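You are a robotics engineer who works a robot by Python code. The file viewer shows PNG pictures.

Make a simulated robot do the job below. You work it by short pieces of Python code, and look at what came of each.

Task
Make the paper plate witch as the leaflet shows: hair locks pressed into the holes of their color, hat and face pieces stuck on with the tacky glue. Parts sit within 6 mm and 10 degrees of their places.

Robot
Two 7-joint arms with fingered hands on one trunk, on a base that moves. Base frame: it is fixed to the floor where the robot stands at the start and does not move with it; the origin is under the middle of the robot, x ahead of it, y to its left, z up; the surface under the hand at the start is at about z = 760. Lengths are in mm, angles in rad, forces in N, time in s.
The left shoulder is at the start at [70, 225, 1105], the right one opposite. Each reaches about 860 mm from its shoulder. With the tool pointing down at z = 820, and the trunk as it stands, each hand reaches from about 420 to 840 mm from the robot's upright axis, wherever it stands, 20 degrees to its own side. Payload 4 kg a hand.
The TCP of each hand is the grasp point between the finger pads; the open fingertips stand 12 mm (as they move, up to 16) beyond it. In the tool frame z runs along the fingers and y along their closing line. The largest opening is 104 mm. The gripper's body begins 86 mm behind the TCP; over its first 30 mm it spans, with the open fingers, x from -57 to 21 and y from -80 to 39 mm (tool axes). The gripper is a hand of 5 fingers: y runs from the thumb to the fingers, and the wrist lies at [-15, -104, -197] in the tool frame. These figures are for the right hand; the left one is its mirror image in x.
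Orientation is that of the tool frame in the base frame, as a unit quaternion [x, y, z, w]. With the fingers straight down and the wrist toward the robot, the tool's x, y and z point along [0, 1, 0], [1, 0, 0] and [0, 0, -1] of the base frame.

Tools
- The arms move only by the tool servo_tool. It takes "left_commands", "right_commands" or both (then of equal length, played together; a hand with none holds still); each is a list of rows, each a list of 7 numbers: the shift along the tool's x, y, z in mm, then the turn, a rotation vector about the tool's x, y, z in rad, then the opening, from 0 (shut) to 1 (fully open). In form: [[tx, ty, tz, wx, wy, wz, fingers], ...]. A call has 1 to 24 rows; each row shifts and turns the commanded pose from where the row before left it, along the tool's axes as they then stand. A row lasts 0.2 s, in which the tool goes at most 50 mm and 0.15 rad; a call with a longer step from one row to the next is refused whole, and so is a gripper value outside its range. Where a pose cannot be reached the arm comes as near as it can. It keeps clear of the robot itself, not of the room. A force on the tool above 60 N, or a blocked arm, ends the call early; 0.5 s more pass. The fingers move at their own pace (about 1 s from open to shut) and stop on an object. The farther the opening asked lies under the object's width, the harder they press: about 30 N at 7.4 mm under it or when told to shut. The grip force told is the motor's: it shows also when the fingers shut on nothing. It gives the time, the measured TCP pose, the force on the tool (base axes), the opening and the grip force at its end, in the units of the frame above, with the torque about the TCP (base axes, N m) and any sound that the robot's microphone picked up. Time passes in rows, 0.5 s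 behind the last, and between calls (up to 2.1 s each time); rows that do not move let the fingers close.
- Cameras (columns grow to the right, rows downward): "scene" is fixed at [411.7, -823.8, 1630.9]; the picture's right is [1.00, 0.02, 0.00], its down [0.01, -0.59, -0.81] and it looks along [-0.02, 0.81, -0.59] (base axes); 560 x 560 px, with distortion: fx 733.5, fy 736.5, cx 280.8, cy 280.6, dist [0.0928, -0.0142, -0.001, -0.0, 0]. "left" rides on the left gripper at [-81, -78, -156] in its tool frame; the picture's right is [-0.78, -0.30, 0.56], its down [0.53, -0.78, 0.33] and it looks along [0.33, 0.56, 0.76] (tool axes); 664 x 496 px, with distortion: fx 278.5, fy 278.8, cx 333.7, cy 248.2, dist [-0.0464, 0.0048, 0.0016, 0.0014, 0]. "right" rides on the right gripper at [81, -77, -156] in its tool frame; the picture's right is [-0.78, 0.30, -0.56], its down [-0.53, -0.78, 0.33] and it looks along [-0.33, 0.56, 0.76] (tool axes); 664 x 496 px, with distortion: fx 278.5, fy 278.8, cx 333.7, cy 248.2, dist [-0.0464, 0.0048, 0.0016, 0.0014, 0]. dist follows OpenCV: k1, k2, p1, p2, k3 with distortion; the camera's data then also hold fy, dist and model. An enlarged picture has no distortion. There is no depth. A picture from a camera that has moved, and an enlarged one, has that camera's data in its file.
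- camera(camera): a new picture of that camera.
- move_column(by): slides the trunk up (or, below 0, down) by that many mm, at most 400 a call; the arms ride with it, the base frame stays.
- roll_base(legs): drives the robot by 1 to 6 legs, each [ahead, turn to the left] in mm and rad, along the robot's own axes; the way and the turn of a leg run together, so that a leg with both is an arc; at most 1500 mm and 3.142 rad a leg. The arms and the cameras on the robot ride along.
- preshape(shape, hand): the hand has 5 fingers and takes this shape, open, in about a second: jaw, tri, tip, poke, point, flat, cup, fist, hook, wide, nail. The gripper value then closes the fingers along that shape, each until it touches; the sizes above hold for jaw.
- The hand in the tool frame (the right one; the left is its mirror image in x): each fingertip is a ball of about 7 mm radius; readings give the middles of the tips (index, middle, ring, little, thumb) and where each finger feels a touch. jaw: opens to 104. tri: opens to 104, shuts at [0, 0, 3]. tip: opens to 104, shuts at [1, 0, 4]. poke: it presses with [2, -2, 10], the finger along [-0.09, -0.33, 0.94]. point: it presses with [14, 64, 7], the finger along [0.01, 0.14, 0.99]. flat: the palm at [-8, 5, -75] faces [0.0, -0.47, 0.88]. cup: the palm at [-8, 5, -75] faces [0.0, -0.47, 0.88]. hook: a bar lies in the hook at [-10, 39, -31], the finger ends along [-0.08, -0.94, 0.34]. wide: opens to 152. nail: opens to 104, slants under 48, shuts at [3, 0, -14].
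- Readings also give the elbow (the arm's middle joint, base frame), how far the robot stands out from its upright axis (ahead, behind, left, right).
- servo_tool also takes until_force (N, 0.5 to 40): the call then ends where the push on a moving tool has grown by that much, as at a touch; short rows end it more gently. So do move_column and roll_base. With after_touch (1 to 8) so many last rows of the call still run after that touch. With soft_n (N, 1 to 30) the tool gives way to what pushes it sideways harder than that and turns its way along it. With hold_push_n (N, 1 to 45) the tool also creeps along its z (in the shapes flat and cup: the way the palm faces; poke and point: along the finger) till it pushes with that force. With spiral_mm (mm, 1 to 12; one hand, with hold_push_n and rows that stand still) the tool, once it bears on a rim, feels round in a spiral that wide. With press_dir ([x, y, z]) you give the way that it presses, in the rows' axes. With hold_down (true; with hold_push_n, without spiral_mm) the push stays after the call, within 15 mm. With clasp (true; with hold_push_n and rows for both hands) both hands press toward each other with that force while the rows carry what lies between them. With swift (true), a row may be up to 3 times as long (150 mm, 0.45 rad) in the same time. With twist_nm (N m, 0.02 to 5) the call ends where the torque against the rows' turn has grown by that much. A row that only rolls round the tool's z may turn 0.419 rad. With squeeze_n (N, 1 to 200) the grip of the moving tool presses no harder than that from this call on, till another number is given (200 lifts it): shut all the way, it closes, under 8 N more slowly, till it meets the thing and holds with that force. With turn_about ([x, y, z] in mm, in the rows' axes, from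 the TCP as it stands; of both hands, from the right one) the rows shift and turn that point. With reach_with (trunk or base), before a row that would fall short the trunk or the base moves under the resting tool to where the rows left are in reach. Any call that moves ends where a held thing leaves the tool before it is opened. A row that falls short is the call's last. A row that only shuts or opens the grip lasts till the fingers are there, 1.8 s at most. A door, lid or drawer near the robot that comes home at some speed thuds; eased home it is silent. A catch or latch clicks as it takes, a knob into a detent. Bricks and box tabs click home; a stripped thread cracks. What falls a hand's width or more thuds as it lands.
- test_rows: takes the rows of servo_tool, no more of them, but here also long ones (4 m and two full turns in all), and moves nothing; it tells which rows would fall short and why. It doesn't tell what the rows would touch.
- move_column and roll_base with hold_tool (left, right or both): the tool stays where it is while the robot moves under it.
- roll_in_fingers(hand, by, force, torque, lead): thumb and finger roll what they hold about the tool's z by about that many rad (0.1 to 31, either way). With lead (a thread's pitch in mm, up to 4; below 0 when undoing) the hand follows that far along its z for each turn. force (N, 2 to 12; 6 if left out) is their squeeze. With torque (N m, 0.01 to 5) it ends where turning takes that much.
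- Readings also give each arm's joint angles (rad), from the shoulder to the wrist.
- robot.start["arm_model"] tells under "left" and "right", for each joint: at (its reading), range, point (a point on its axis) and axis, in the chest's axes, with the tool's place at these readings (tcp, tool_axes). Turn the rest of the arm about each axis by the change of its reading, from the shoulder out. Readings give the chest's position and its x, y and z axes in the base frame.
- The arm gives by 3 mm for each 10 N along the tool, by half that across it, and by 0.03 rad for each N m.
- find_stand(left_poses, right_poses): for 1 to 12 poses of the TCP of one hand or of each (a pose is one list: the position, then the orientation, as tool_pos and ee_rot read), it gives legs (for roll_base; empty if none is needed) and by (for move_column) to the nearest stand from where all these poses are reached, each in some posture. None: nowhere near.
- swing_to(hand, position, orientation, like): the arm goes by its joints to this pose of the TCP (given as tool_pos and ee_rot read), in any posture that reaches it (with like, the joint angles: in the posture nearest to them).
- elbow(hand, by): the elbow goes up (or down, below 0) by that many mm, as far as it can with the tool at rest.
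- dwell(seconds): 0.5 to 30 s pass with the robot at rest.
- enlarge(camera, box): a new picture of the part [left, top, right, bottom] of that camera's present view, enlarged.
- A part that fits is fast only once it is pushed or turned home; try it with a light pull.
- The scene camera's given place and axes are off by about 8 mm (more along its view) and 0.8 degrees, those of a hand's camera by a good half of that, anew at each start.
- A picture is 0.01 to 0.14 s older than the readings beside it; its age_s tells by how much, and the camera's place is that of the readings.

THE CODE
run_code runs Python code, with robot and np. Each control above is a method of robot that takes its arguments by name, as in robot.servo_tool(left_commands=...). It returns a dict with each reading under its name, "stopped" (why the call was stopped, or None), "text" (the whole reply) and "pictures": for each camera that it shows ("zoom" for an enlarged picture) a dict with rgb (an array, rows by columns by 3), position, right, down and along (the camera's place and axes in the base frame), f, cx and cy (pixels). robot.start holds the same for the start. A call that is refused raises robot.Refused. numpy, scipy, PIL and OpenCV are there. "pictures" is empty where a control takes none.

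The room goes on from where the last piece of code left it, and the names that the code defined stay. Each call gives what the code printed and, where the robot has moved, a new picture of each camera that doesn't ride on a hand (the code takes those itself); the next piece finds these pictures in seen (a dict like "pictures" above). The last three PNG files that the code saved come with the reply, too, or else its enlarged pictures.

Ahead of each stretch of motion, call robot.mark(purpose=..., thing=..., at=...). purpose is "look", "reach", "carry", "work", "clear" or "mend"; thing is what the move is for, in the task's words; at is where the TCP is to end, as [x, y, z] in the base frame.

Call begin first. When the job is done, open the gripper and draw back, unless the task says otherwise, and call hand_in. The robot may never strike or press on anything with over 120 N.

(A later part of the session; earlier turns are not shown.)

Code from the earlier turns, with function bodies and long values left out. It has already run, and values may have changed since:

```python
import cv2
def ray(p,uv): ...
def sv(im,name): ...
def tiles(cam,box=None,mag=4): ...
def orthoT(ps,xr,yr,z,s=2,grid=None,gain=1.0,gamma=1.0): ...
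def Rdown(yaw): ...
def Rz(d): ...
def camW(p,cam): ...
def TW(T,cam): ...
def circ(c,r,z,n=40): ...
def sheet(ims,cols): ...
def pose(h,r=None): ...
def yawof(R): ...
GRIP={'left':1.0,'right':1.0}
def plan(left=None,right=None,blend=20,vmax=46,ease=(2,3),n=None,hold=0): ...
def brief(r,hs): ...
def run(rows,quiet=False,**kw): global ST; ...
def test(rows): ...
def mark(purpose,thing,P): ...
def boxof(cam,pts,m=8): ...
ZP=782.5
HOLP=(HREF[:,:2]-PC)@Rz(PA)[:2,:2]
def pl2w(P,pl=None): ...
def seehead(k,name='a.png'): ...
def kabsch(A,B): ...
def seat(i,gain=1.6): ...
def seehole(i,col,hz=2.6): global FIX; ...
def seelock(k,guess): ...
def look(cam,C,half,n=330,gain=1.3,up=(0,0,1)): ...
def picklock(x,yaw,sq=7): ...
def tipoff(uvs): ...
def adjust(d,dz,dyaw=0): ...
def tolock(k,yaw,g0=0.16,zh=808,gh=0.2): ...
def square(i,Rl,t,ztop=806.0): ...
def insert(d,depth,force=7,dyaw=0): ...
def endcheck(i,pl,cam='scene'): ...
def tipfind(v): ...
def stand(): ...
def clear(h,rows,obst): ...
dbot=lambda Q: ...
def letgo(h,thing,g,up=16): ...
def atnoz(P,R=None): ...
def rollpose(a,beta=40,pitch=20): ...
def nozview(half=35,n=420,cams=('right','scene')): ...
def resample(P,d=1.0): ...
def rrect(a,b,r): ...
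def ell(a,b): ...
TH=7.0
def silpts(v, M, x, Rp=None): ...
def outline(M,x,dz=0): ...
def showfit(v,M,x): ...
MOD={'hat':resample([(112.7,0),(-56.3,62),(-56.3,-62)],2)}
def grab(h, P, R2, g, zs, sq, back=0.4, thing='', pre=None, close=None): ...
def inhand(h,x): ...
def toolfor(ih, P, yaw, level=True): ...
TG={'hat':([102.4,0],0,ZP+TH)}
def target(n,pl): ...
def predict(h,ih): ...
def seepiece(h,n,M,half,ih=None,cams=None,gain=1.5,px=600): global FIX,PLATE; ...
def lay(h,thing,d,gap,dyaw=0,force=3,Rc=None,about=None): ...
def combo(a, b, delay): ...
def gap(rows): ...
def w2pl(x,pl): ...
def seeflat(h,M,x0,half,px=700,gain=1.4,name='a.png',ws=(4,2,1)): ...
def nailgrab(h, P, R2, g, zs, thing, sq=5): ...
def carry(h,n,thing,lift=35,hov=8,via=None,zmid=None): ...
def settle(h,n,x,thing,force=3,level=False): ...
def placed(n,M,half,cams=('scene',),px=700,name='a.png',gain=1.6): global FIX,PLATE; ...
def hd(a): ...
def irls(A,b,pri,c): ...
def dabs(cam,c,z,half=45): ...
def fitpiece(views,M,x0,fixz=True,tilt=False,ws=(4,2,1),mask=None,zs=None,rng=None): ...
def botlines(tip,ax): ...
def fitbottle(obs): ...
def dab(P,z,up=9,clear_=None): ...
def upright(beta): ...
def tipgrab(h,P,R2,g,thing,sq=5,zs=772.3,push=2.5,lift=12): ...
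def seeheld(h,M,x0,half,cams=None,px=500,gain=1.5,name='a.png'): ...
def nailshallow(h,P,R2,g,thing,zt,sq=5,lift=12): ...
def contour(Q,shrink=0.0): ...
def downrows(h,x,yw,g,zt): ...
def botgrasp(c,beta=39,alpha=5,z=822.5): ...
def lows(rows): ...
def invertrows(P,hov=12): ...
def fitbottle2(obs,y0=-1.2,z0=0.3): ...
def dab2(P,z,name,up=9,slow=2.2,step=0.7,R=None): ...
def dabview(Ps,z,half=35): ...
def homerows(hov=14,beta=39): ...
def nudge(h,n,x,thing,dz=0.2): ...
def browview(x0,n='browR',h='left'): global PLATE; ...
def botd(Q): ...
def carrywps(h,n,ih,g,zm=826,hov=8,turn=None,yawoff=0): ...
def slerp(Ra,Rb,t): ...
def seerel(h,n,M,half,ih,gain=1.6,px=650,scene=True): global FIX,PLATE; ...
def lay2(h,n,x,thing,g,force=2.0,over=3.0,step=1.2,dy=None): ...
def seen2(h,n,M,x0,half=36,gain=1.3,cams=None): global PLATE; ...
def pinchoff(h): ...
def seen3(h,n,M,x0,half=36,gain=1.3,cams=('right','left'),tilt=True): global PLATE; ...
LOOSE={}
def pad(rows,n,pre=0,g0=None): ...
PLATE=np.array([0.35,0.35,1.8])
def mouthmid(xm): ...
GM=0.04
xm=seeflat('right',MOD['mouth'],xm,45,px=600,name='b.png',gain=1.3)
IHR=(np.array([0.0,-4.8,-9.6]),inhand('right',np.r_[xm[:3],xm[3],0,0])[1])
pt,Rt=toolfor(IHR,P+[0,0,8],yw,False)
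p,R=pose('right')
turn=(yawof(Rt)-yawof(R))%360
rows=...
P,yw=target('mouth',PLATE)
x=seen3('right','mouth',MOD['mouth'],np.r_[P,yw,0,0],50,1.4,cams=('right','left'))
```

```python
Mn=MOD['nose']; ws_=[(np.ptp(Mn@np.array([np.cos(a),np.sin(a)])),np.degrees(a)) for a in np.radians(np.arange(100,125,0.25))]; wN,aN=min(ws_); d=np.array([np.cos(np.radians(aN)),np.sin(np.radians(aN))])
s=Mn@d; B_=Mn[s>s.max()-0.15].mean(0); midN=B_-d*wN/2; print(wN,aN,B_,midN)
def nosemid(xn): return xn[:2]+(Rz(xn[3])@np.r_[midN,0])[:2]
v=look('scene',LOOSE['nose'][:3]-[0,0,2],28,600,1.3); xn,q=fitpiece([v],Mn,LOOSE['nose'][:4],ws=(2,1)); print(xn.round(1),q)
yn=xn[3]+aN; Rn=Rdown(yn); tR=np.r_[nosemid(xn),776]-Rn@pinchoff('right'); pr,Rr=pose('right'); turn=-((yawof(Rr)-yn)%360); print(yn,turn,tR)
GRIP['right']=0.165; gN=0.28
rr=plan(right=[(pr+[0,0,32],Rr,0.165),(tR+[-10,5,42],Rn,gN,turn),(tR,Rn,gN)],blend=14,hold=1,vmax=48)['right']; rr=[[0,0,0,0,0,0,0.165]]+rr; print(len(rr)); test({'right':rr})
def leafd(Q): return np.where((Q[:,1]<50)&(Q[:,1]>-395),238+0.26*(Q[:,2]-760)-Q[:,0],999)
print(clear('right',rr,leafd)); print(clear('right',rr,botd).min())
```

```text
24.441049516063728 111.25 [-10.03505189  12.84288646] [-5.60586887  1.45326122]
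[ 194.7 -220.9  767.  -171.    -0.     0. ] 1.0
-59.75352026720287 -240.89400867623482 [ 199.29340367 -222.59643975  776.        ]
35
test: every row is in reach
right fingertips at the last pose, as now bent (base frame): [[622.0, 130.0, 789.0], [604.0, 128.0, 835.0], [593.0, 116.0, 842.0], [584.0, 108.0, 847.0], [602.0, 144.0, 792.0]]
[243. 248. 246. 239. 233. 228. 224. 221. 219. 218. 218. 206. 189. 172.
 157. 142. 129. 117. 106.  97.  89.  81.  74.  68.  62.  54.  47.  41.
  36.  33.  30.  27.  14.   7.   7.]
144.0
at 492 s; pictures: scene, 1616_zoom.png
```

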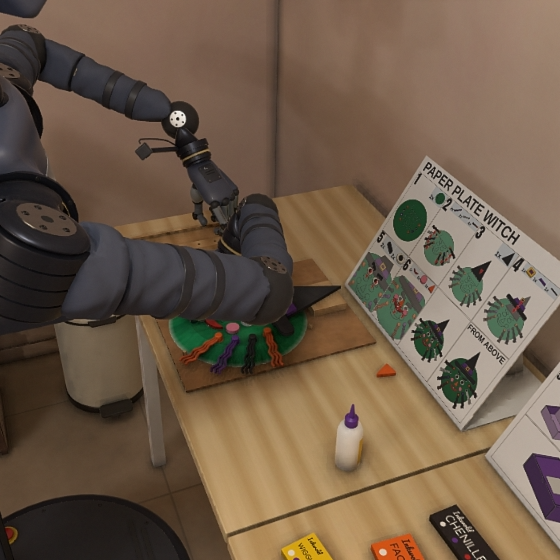

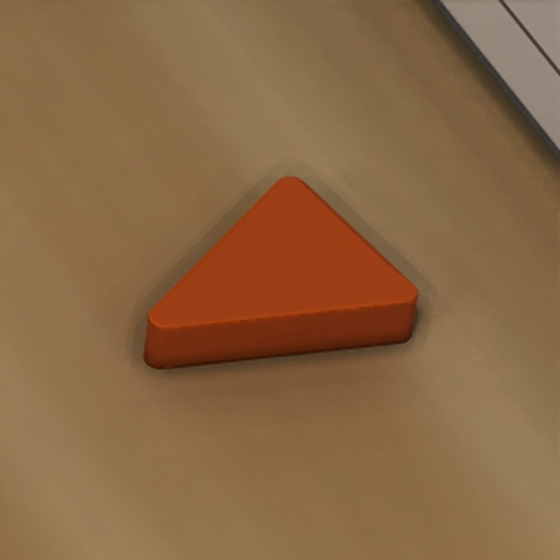

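```python
ps=camW(robot.camera(camera='scene')['pictures']['scene'],'scene')
def onv(uv,v0): d=ray(ps,uv)[0]; o=np.array(ps['position']); return o+d*(v0-o[1])/d[1]
def onzz(uv,z0): d=ray(ps,uv)[0]; o=np.array(ps['position']); return o+d*(z0-o[2])/d[2]
bl=onzz([345,287],762); br=onzz([464,428],762); print(bl,br)
print(onv([428,156],bl[1]),onv([553,274],br[1]))
```

```text
[239.61346755  30.22369652 762.        ] [ 247.88770568 -379.58825807  762.        ]
[ 390.87201443   30.22369652 1025.21327907] [ 342.0169416  -379.58825807 1038.22245699]
at 492 s; pictures: none, as the robot has not moved
```

```python
mark('reach','nose (after letting go of the mouth)',tR); r=run({'right':rr}); print(r['right_fingertips'])
xn=seeflat('right',Mn,xn,38,px=600,name='b.png',gain=1.3); p,R=pose('right'); print('mid in tool',R.T@(np.r_[nosemid(xn),767]-p))
v=look('left',np.r_[pl2w([-20,0],PLATE),786],75,700,1.3); sv(v['rgb'],'a.png')
```

```text
t 500.9 right [ 199.9 -226.6  777.1] yaw -60.1 z [ 0.002  0.004 -1.   ] F [ 0.4 -0.3 -0.4] open 29.2 grip 0.1 q [ 0.81  0.1  -0.95  1.14  0.05 -1.75  1.74] elb [ -99. -347.  972.]
   > right joints allow a turn about the tool's z of: [0.698, -2.967]
[[2.3, 22.4, -14.7], [-9.0, -3.1, -47.1], [-24.8, -7.0, -56.4], [-36.8, -8.0, -61.8], [2.2, -21.6, -15.1]]
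piece [ 193.1 -221.1  767.  -171.2] 0.53 in tool [-3.2 -8.1 10.1]
mid in tool [ 1.51745586 -4.71955334 10.11821171]
at 501 s; pictures: scene, b.png, a.png
```

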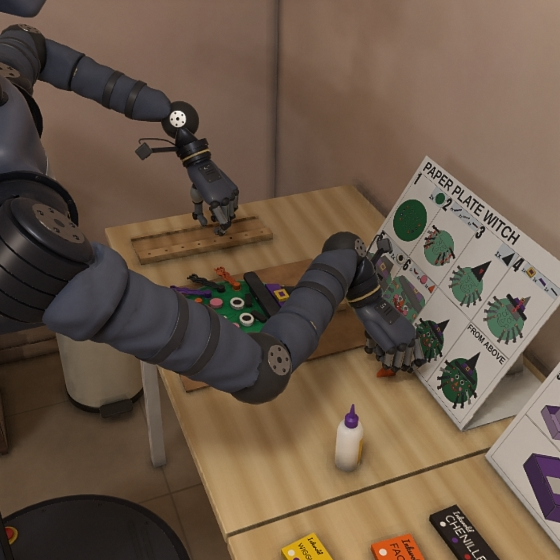

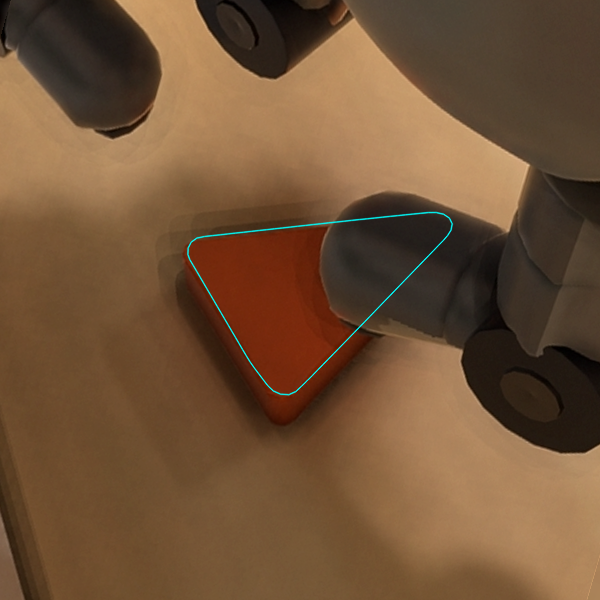

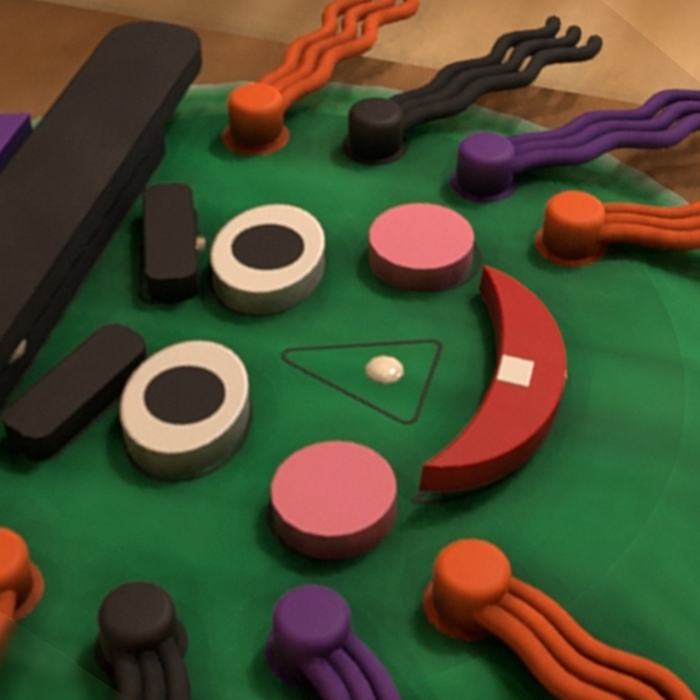

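```python
rows,t=downrows('right',nosemid(xn),xn[3]+aN,gN,757.0); mark('reach','nose',t)
r=run({'right':rows},until_force=2.0); print('aim',t.round(1))
xn=seeflat('right',Mn,xn,36,px=600,name='b.png',gain=1.5); p,R=pose('right'); o=R.T@(np.r_[nosemid(xn),767]-p); print('mid in tool',o)
```

```text
t 502.6 right [ 197.2 -221.5  756.4] yaw -60.1 z [-0.004 -0.004 -1.   ] F [ 0.2  0.1 -0.2] open 29.2 grip 0.0 q [ 0.8   0.07 -0.96  1.08  0.03 -1.71  1.76] elb [ -99. -342.  972.]
   > right joints allow a turn about the tool's z of: [0.698, -2.967]
aim [ 197.7 -222.9  757. ]
piece [ 192.8 -220.7  767.  -171.2] 0.79 in tool [ -3.4  -2.8 -10.6]
mid in tool [  1.2752816    0.53311282 -10.60605315]
at 503 s; pictures: scene, b.png
```

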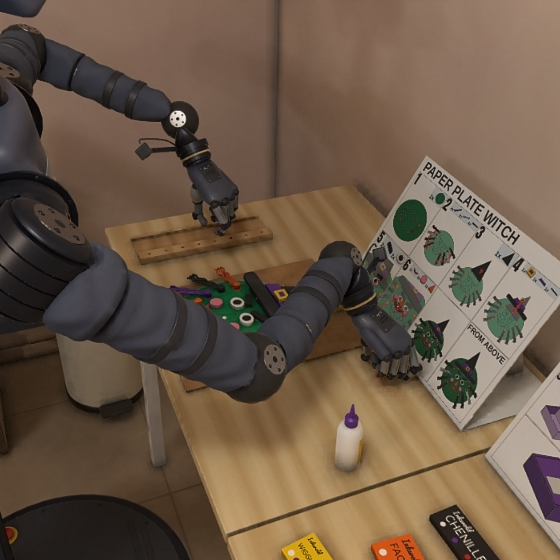

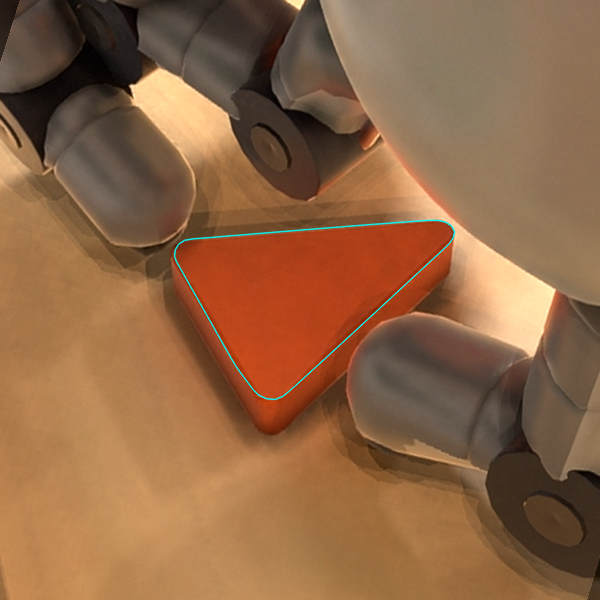

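```python
GN=0.14
r=run({'right':[[0,0,0,0,0,0,GN]]*2},squeeze_n=5.5); print(r['right_fingertips'])
xn=seeflat('right',Mn,xn,36,px=600,name='b.png',gain=1.5); p,R=pose('right'); o=R.T@(np.r_[nosemid(xn),767]-p); print('mid in tool',o)
```

```text
t 504.1 right [ 196.7 -220.8  757.3] yaw -60.0 z [-0.004 -0.004 -1.   ] F [-0.8  0.4  1.9] open 18.5 grip 5.6 q [ 0.8   0.07 -0.96  1.08  0.03 -1.71  1.76] elb [ -99. -342.  972.]
   > left_mean force: [0.21, -0.15, 0.04]
   > right_mean force: [0.22, 0.15, 0.94]
   > right_touch: [[2.7, 10.2, -8.2], -, -, -, [1.3, -13.5, -8.6]]
   > right joints allow a turn about the tool's z of: [0.698, -2.967]
[[2.9, 16.6, -14.1], [-8.8, -2.9, -54.6], [-25.2, -6.6, -61.9], [-35.4, -7.6, -66.5], [2.5, -18.2, -15.4]]
piece [ 192.1 -218.   767.  -166.9] 0.72 in tool [-2.7 -4.7 -9.7]
mid in tool [ 2.2183498  -1.68535938 -9.71508238]
at 504 s; pictures: scene, b.png
```

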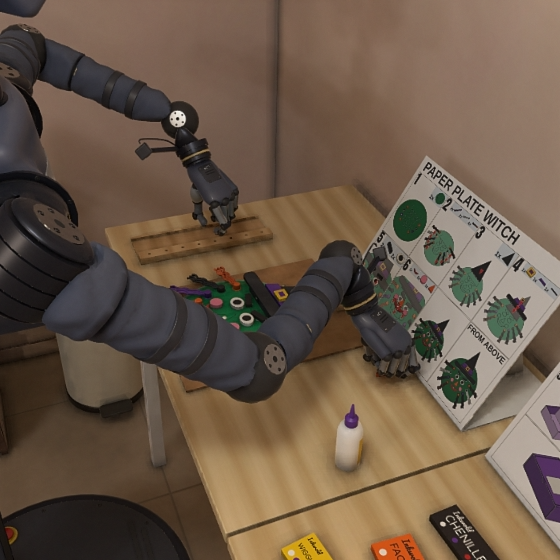

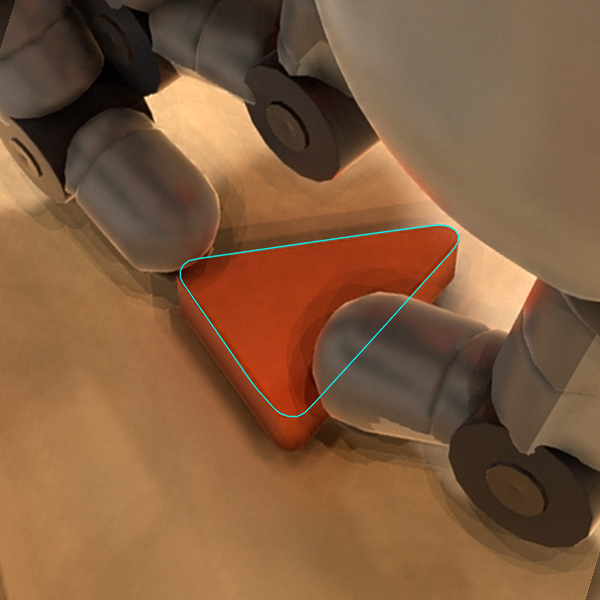

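```python
p,R=pose('right'); IHR=(np.array([-2.7,-4.5,-9.3]),inhand('right',np.r_[xn[:4],0,0])[1])
mark('carry','nose',p+[0,0,15]); r=run({'right':[[0,0,-4,0,0,0,GN],[0,0,-5,0,0,0,GN],[0,0,-6,0,0,0,GN]]})
x=seeheld('right',Mn,predict('right',IHR),32,cams=['right','scene'],gain=1.5)
```

```text
t 505.2 right [ 196.5 -221.6  772.2] yaw -60.1 z [-0.004 -0.004 -1.   ] F [ 0.6 -0.5 -0.1] open 17.9 grip 5.1 q [ 0.82  0.09 -0.98  1.13  0.06 -1.75  1.76] elb [ -95. -348.  974.]
   > right_touch: [[3.9, 12.7, -8.2], -, -, -, [1.0, -12.0, -8.3]]
   > right joints allow a turn about the tool's z of: [0.698, -2.967]
held [ 193.2 -219.4  782.1 -166.5    0.1   -2.5] 0.51 in tool [-1.9 -3.5 -9.9]
at 505 s; pictures: scene, a.png
```

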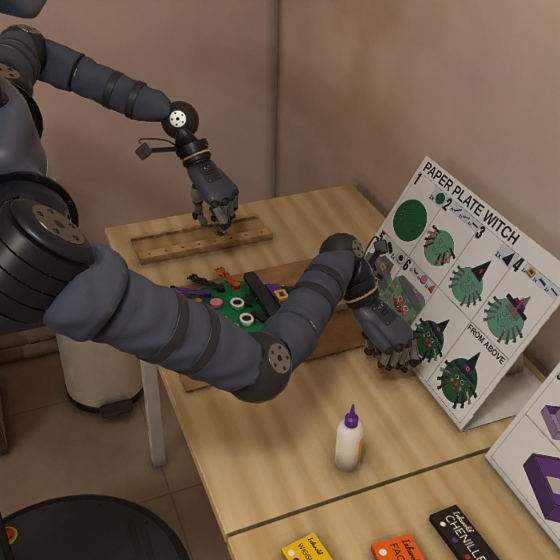

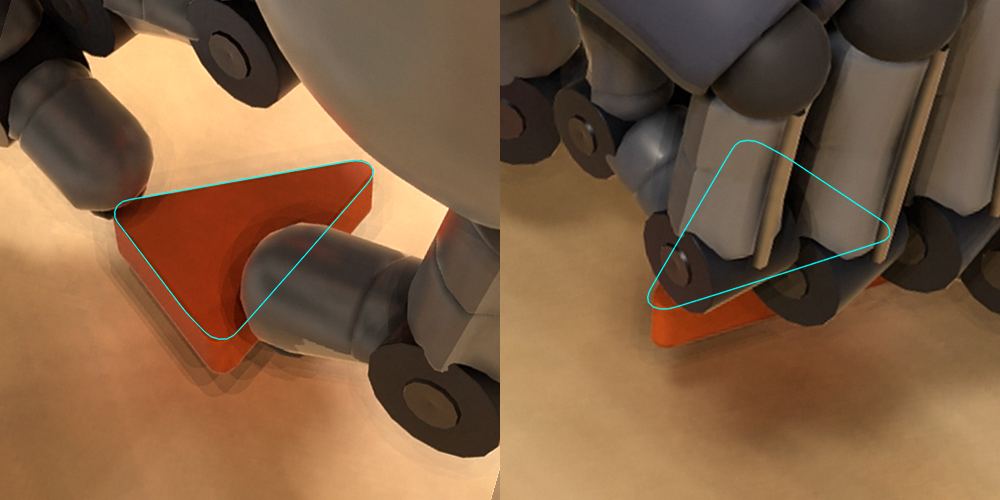

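```python
IHR=(np.array([-2.0,-3.6,-9.3]),inhand('right',np.r_[x[:4],0,0])[1])
P,yw=target('nose',PLATE); pt,Rt=toolfor(IHR,P+[0,0,8],yw,False); p,R=pose('right'); turn=(yawof(Rt)-yawof(R))%360; print(pt,yawof(Rt),turn)
rows=plan(right=[(p+[-12,8,44],R,GN,0),(np.r_[pt[:2],817],Rt,GN,turn),(pt,Rt,GN)],blend=18,hold=1,vmax=48,ease=(2,3)); print(len(rows['right']),clear('right',rows['right'],leafd).min(),clear('right',rows['right'],botd).min())
tt=robot.test_rows(right_commands=rows['right'][:24])['text'].split('\n')[0]; print(tt)
if 'every row' in tt:
    mark('carry','nose',pt); r=run(rows)
    x=seen3('right','nose',Mn,predict('right',IHR),45,1.4,cams=('right','left'))
```

```text
[-28.75558815   2.09682189 788.2       ] 108.25571440408828 168.3790813237461
25 19.0 143.0
every row is in reach
t 510.8 right [-30.    1.1 785.6] yaw 108.7 z [-0.002  0.002 -1.   ] F [ 0.3 -0.2 -0.3] open 17.6 grip 5.4 q [ 0.99  0.23 -1.5   1.56  1.42 -0.97 -0.72] elb [ -71. -388. 1017.]
   > right_touch: [[3.6, 10.9, -7.5], -, -, -, [5.6, -13.5, -8.0]]
   > right joints allow a turn about the tool's z of: [2.269, -1.745]
right plate seen at offset [ 0.56  1.8  -0.18 -0.65] vis 0.12
left plate seen at offset [ 0.31  0.91 -0.35 -0.54] vis 0.12
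plate [-0.1  0.6  1.4] 0.04 pred [-26.9  -1.6 794.9   2.4   0.4  -0.1] fit [-26.9  -2.4 795.3   3.5  -0.7  -1. ] 0.47 target [-25.7  -0.7 789.5] 1.9
at 511 s; pictures: scene, a.png
```

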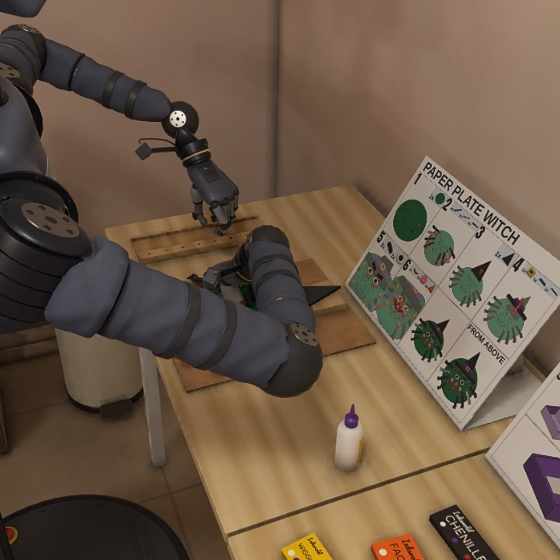

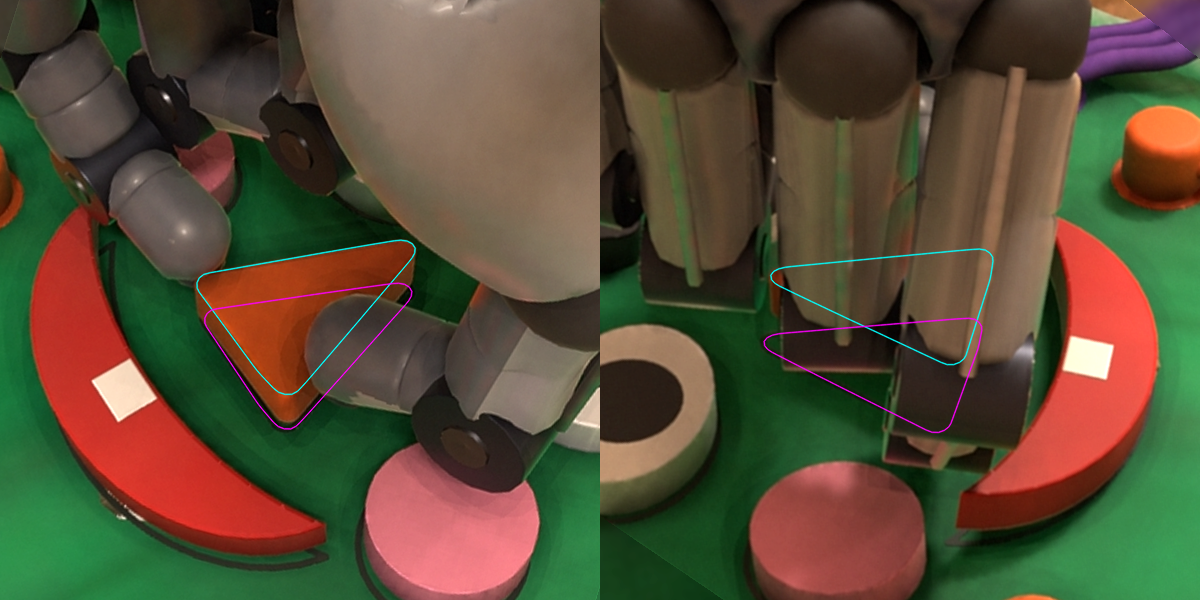

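```python
r=lay2('right','nose',x,'nose',GN,force=1.6,step=1.0,over=3.5)
P,yw=target('nose',PLATE); x=seen3('right','nose',Mn,np.r_[P,yw,0,0],40,1.4,cams=('right','left'))
```

```text
STOPPED stopped in row 8 (right hand): the force on the tool changed by as much as was asked; the commanded pose now lies on the row's line, as far along as the tool got
t 512.9 right [-28.5   3.5 780.9] yaw 106.9 z [-0.002  0.002 -1.   ] F [-0.3 -0.1 -0.3] open 17.6 grip 5.3 q [ 0.98  0.22 -1.5   1.55  1.38 -0.96 -0.68] elb [ -76. -387. 1014.]
   > right_touch: [[3.2, 11.0, -7.8], -, -, -, [5.1, -12.7, -8.2]]
   > right joints allow a turn about the tool's z of: [2.094, -1.745]
   > stopped in row 8 (right hand): the force on the tool changed by as much as was asked; the commanded pose now lies on the row's line, as far along as the tool got
aim [-28.6   3.  779.8]
right plate seen at offset [ 0.39  0.19 -0.13 -1.75] vis 0.12
left plate seen at offset [ 2.57 -1.9  -0.4  -4.4 ] vis 0.12
plate [0.2 0.5 1.8] 0.03 pred [-25.7  -0.7 789.5   1.9   0.    0. ] fit [-24.3   1.2 787.8   2.3  -0.6   0.4] 0.44 target [-25.7  -0.7 789.5] 1.9
at 513 s; pictures: scene, a.png
```

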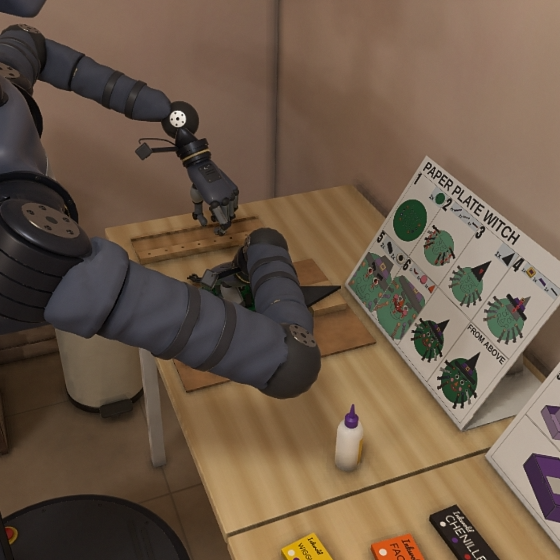

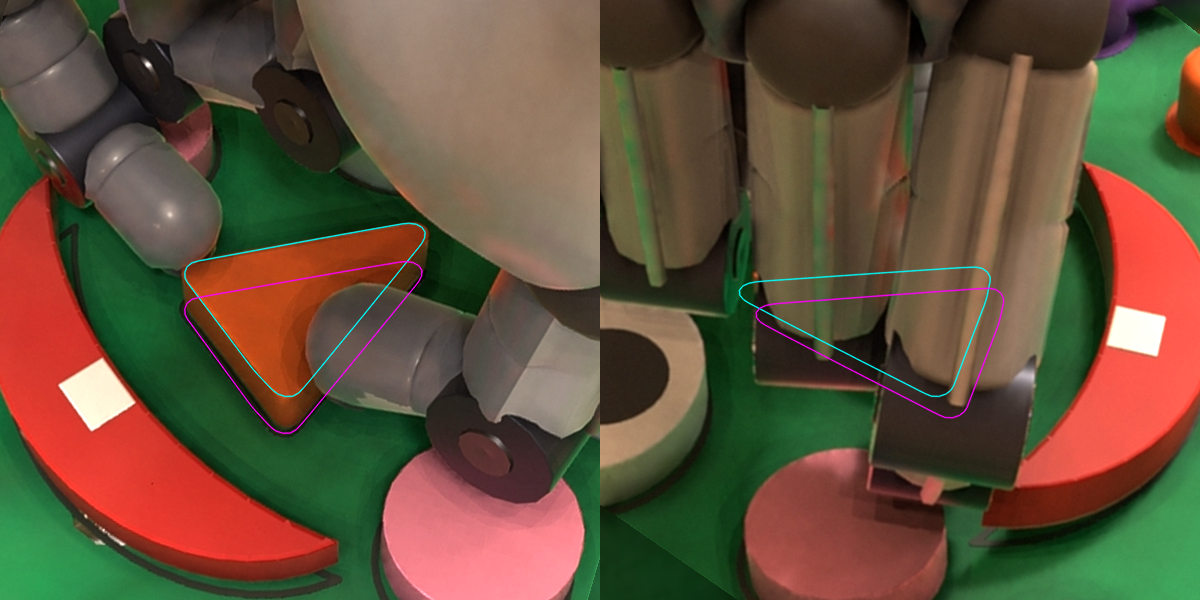

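```python
p,R=pose('right'); mark('work','nose (hold while the glue sets)',p)
r=robot.dwell(seconds=25); ST=r; brief(r,['right'])
def rawz(): return robot.enlarge(camera='right',box=[230,130,470,330])['pictures']['zoom']['rgb']
ref=rawz(); refL=look('left',np.r_[pl2w([-20,0],PLATE),786],110,600,1.3); sv(np.hstack([cv2.resize(ref,(720,600)),refL['rgb']]),'a.png')
```

```text
t 537.9 right [-28.6   3.6 781.1] yaw 106.9 z [-0.002  0.002 -1.   ] F [-0.1  0.7  0.6] open 17.2 grip 6.1 q [ 0.98  0.22 -1.5   1.55  1.38 -0.96 -0.68] elb [ -73. -389. 1013.]
   > left_mean force: [0.06, -0.02, -0.02]
   > right_mean force: [-0.08, 0.02, 0.23]
   > right_touch: [[3.8, 12.0, -6.6], -, -, -, [3.5, -13.6, -8.1]]
at 538 s; pictures: scene, a.png
```

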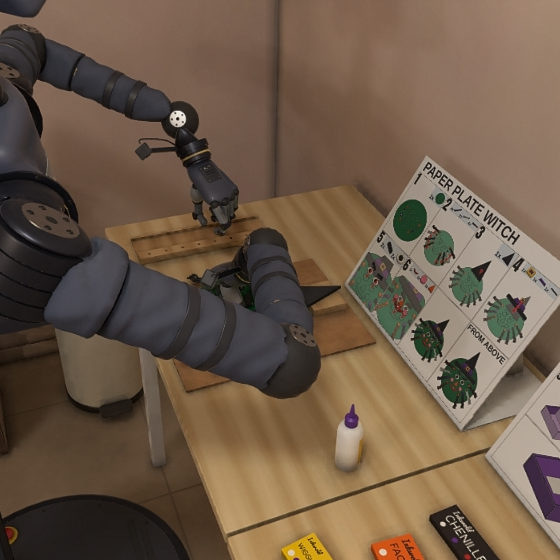

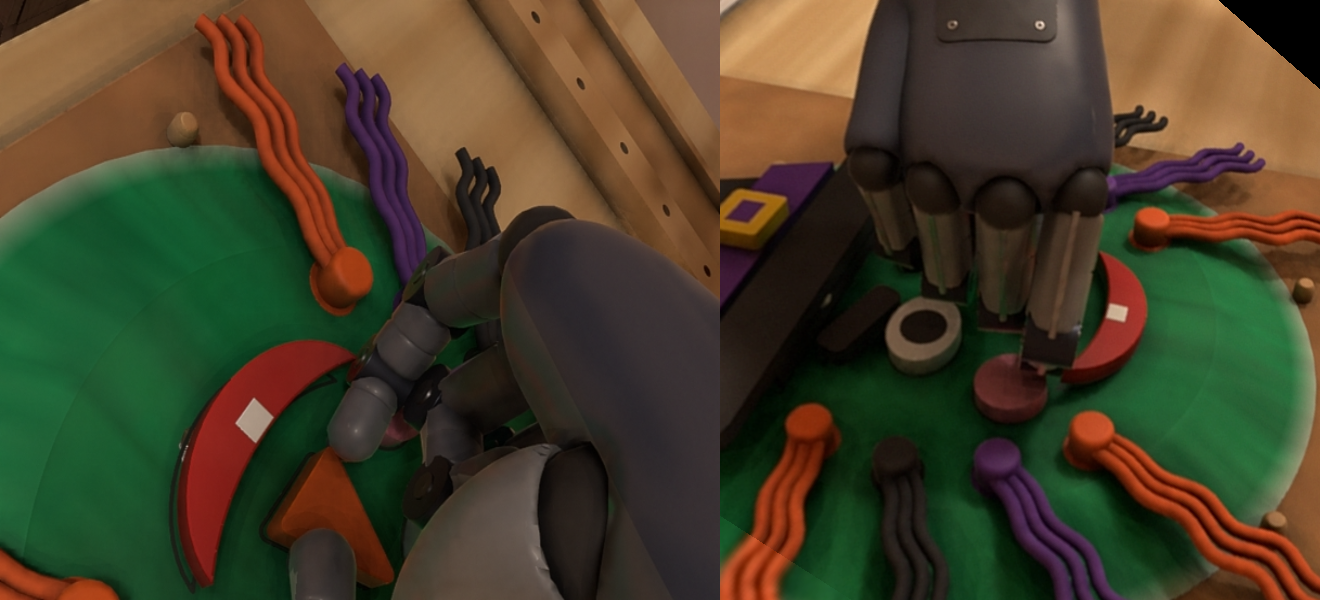

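```python
p,R=pose('right'); d=np.array([0.8,3.0,0]); mark('work','nose (light tug to check the glue)',p+d)
r=run({'right':[[*map(float,R.T@d/3),0,0,0,GN]]*3+[[0,0,0,0,0,0,GN]]*2},until_force=2.0)
new=rawz(); newL=look('left',np.r_[pl2w([-20,0],PLATE),786],110,600,1.3)
def mix(a,b): 
    ga=cv2.cvtColor(a,cv2.COLOR_RGB2GRAY).astype(float); gb=cv2.cvtColor(b,cv2.COLOR_RGB2GRAY).astype(float); return np.clip(np.dstack([ga,gb,gb])*2.0,0,255).astype(np.uint8)
sv(np.hstack([cv2.resize(mix(ref,new),(960,800)),cv2.resize(mix(refL['rgb'],newL['rgb']),(800,800))]),'a.png')
```

```text
t 539.0 right [-27.9   5.8 780.4] yaw 106.9 z [ 0.     0.002 -1.   ] F [ 0.1 -1.  -0.3] open 17.6 grip 5.3 q [ 0.98  0.22 -1.5   1.54  1.38 -0.96 -0.68] elb [ -72. -382. 1017.]
   > left_mean force: [0.2, -0.04, 0.13]
   > right_mean force: [0.47, -0.13, 0.8]
   > right_touch: [[3.9, 11.2, -6.8], -, -, -, [2.8, -13.0, -8.1]]
   > right joints allow a turn about the tool's z of: [2.094, -1.571]
at 539 s; pictures: scene, a.png
```

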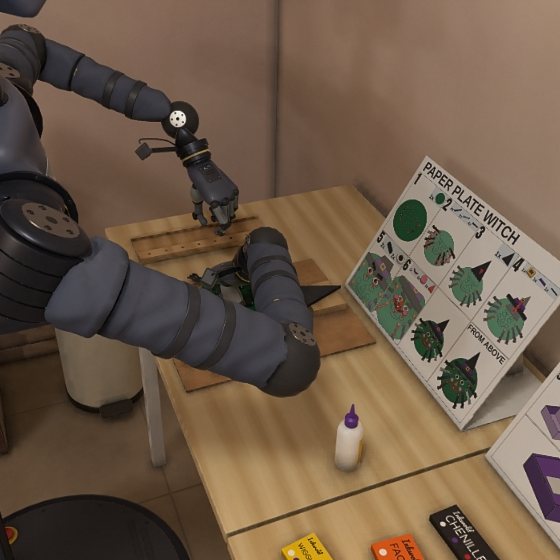

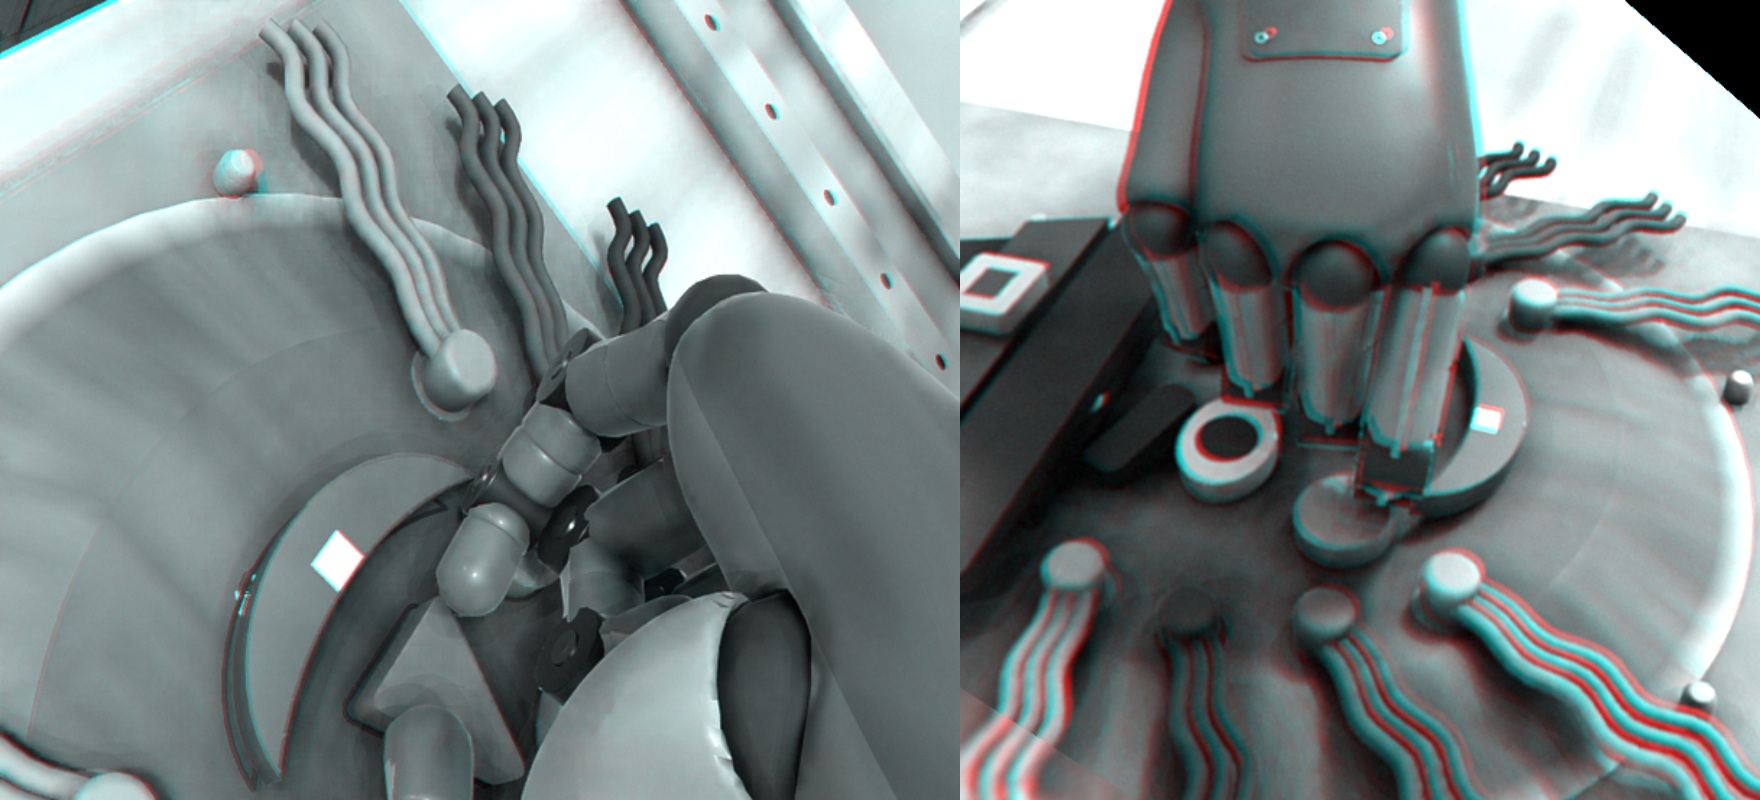

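```python
pr,Rr=pose('right'); pl,Rl=pose('left'); GRIP['right']=0.265; eR=np.array([-75,-310,905.]); eL=np.array([-30,225,890.])
rr=plan(right=[(pr+[0,0,26],Rr,0.265),(pr+[-6,-35,65],Rr,0.35),(eR,Rdown(112),1.0)],blend=14,hold=1,vmax=42)['right']
rl=plan(left=[(eL,Rdown(-72),1.0)],blend=0,vmax=12)['left']; n=len(rr)+1
rows={'right':pad(rr,n,1,0.265),'left':pad(rl,n,1,0.26)}; print(n,clear('right',rows['right'],botd).min(),gap(rows).min()); test(rows)
mark('clear','nose; both hands draw back from the witch',eR); r=run(rows)
T=TW(tiles('scene',[140,235,380,400],5),'scene')
sv(orthoT(T,(-160,240),(-190,190),ZP+7,2.6,gain=1.5),'a.png')
```

```text
13 90.0 92.0
test: every row is in reach
left fingertips at the last pose, as now bent (base frame): [[236.0, 440.0, 903.0], [229.0, 466.0, 937.0], [239.0, 478.0, 945.0], [246.0, 486.0, 952.0], [208.0, 471.0, 905.0]]
right fingertips at the last pose, as now bent (base frame): [[379.0, -43.0, 919.0], [400.0, -47.0, 963.0], [414.0, -38.0, 970.0], [423.0, -30.0, 975.0], [403.0, -67.0, 920.0]]
t 542.8 right [ -74.1 -308.9  906.3] yaw 112.1 z [ 0.002 -0.002 -1.   ] F [-0.6  0.2  0.3] open 103.6 grip 0.1 q [ 1.    1.2  -1.23  2.14  1.88 -1.22 -1.17] elb [-225. -631. 1124.]
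t 542.8 left [-30.8 225.5 890.8] yaw -71.9 z [ 0.004 -0.    -1.   ] F [ 0.4  0.1 -0.1] open 103.8 grip 0.1 q [ 1.16  1.55 -1.51  2.    2.   -0.86 -1.08] elb [-318.  445. 1184.]
   > left joints allow a turn about the tool's z of: [2.793, -3.142]
   > right joints allow a turn about the tool's z of: [1.047, -2.793]
at 543 s; pictures: scene, a.png
```

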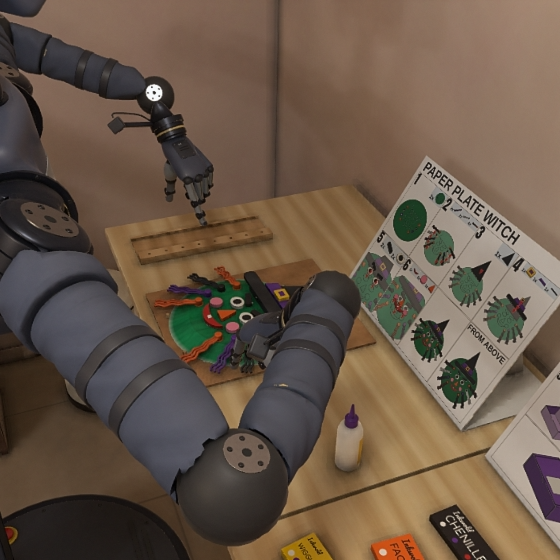

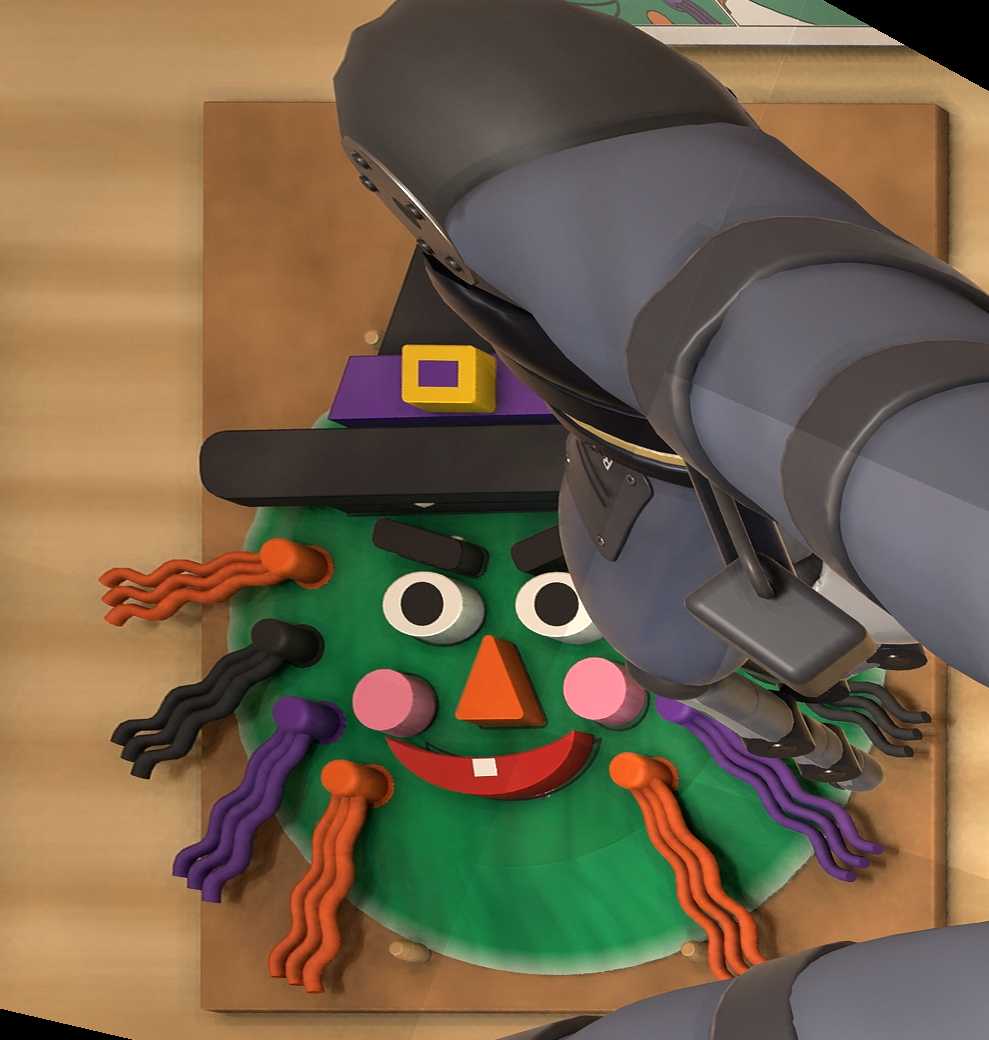

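```python
print(np.round(HOLP,1) if not isinstance(HOLP,dict) else HOLP)
HP_=np.array(list(HOLP.values()) if isinstance(HOLP,dict) else HOLP)[:,:2]
Mh=resample(ell(14,14)); RES={}
names=[('hat','hat'),('brim','brim'),('band','band'),('buckle','buckle'),('browL','brow'),('browR','brow'),('eyeL','eye'),('eyeR','eye'),('cheekL','cheek'),('cheekR','cheek'),('mouth','mouth'),('nose','nose')]
ims=[]
for cam in ('left','right','scene'):
    p_,b=boxof(cam,circ((30,0),190,ZP),2); T=TW(tiles(cam,b,{'scene':5,'left':3,'right':3}[cam]),cam)+[p_]
    im=orthoT(T,(-150,240),(-180,180),ZP+7,1.7,gain=1.5); ims.append(im); RES[cam]=T
sv(np.hstack(ims),'a.png')
```

```text
[[ 26.4  76.4]
 [ -4.1  80.8]
 [-34.1  73.3]
 [-59.2  55.2]
 [ 26.3 -76.5]
 [ -4.2 -80.8]
 [-34.1 -73.4]
 [-59.1 -55.2]]
at 543 s; pictures: a.png
```

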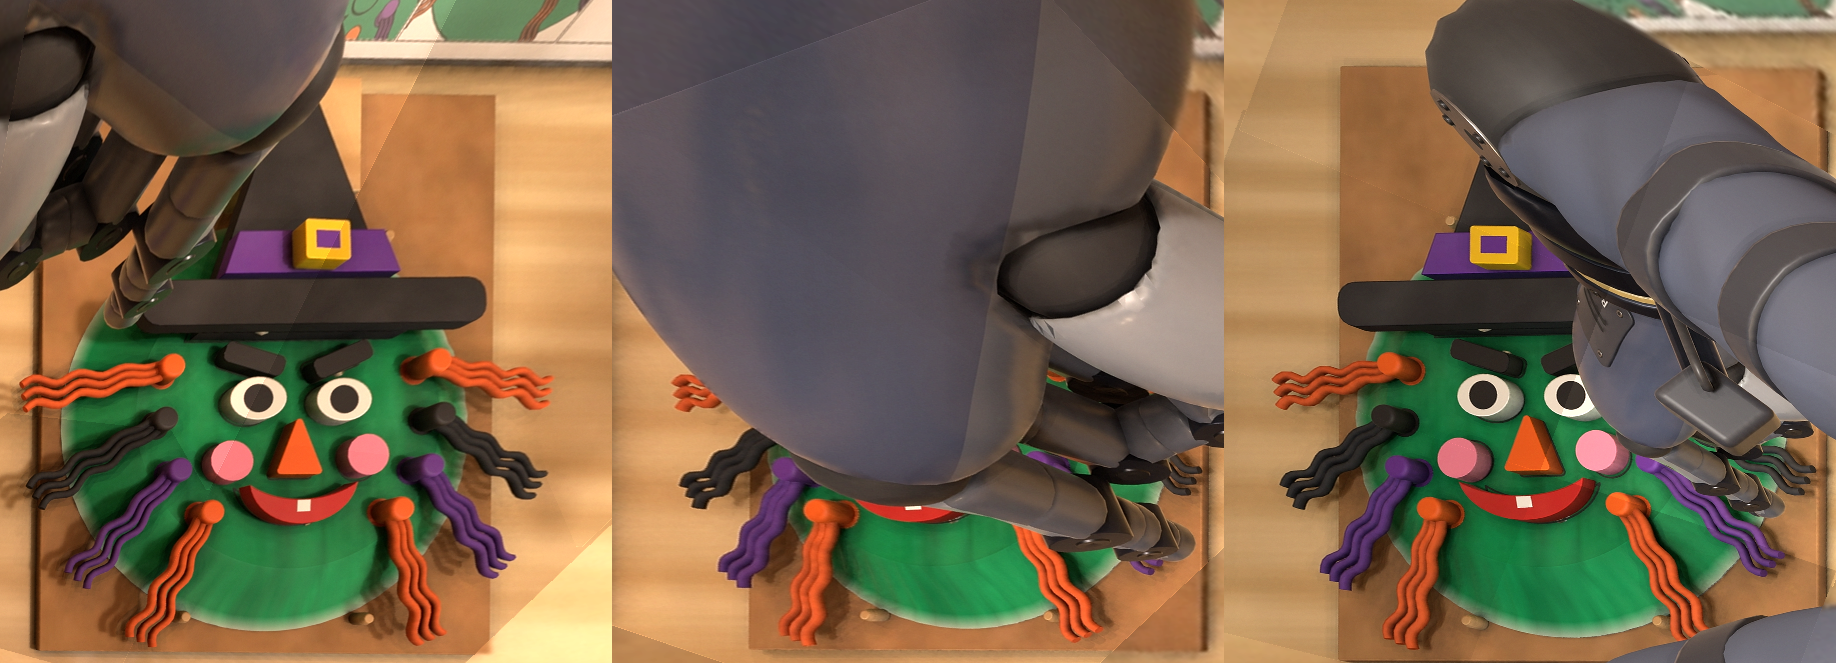

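```python
def fitall(cam,locks,which):
    G=np.array([1.0,2.0,1.8]); H=[]
    for i in locks:
        c=np.r_[pl2w(HP_[i],G),792.8]; v=look(cam,c-[0,0,3],18,300,1.6); xx,q=fitpiece([v],Mh,np.r_[c,0],ws=(5,2,1)); H.append((HP_[i],xx[:2],q))
    A=np.array([h[0] for h in H]); Bq=np.array([h[1] for h in H]); za=A[:,0]+1j*A[:,1]; zb=Bq[:,0]+1j*Bq[:,1]
    k=np.sum((zb-zb.mean())*np.conj(za-za.mean()))/np.sum(abs(za-za.mean())**2); t=zb.mean()-k*za.mean()
    print(cam,'plate',round(t.real,1),round(t.imag,1),round(np.degrees(np.angle(k)),2),'scale',round(abs(k),4),'res',np.round(abs(k*za+t-zb),1),[h[2] for h in H])
    ims=[]
    for n,m in which:
        tg=np.array(TG[n][0],float); z=k*(tg[0]+1j*tg[1])+t; x0=np.array([z.real,z.imag,TG[n][2],TG[n][1]+np.degrees(np.angle(k))]); half=np.abs(MOD[m]).max()*1.15+8
        v=look(cam,x0[:3]-[0,0,3],half,400 if half<60 else 700,1.7); xx,q=fitpiece([v],MOD[m],x0,ws=(4,2,1)); zz=(xx[0]+1j*xx[1]-t)/k
        print('  %-7s off (%.1f, %.1f) mm  %.1f deg  q %.2f'%(n,zz.real-tg[0],zz.imag-tg[1],0 if m=='cheek' else xx[3]-x0[3],q)); ims.append(cv2.resize(showfit(v,MOD[m],xx),(330,330)))
    return ims
TG.update(browL=([31,26],72,ZP+TH),browR=([31,-26],-72,ZP+TH),eyeL=([7.1,26],90,ZP+TH),eyeR=([7.1,-26],-90,ZP+TH))
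ims=fitall('left',range(8),names); sv(sheet(ims,4),'a.png')
ims=fitall('scene',[0,1,2,3,7],[names[i] for i in (3,4,6,8,9,10,11)])
```

```text
left plate -1.6 4.3 0.99 scale 1.0007 res [0.4 0.3 0.1 0.2 1.6 0.6 0.6 0.4] [0.66, 0.73, 0.7, 0.64, 0.55, 0.59, 0.59, 0.59]
  hat     off (0.3, -2.5) mm  0.1 deg  q 0.44
  brim    off (0.7, 0.5) mm  -0.4 deg  q 0.54
  band    off (-0.2, -0.9) mm  -0.3 deg  q 0.48
  buckle  off (0.6, -1.8) mm  -3.3 deg  q 0.75
  browL   off (0.3, -0.5) mm  2.2 deg  q 0.62
  browR   off (-0.7, -0.4) mm  4.1 deg  q 0.67
  eyeL    off (1.0, -2.3) mm  1.7 deg  q 0.92
  eyeR    off (-0.6, -0.4) mm  1.0 deg  q 0.92
  cheekL  off (-0.6, -1.1) mm  0.0 deg  q 0.93
  cheekR  off (1.8, 0.6) mm  0.0 deg  q 0.95
  mouth   off (0.2, 0.5) mm  -0.3 deg  q 0.72
  nose    off (1.1, 0.2) mm  -0.7 deg  q 0.98
scene plate 0.5 1.4 1.49 scale 0.9997 res [0.1 0.1 0.  0.2 0.1] [0.61, 0.61, 0.55, 0.66, 0.68]
  buckle  off (0.5, 1.6) mm  -2.3 deg  q 0.72
  browL   off (-0.1, 0.5) mm  -0.1 deg  q 0.87
  eyeL    off (1.0, 0.0) mm  0.7 deg  q 0.76
  cheekL  off (-0.7, 1.0) mm  0.0 deg  q 0.73
  cheekR  off (1.8, 1.6) mm  0.0 deg  q 0.84
  mouth   off (0.1, 2.7) mm  1.3 deg  q 0.70
  nose    off (1.3, 0.7) mm  -0.1 deg  q 0.94
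at 543 s; pictures: a.png
```

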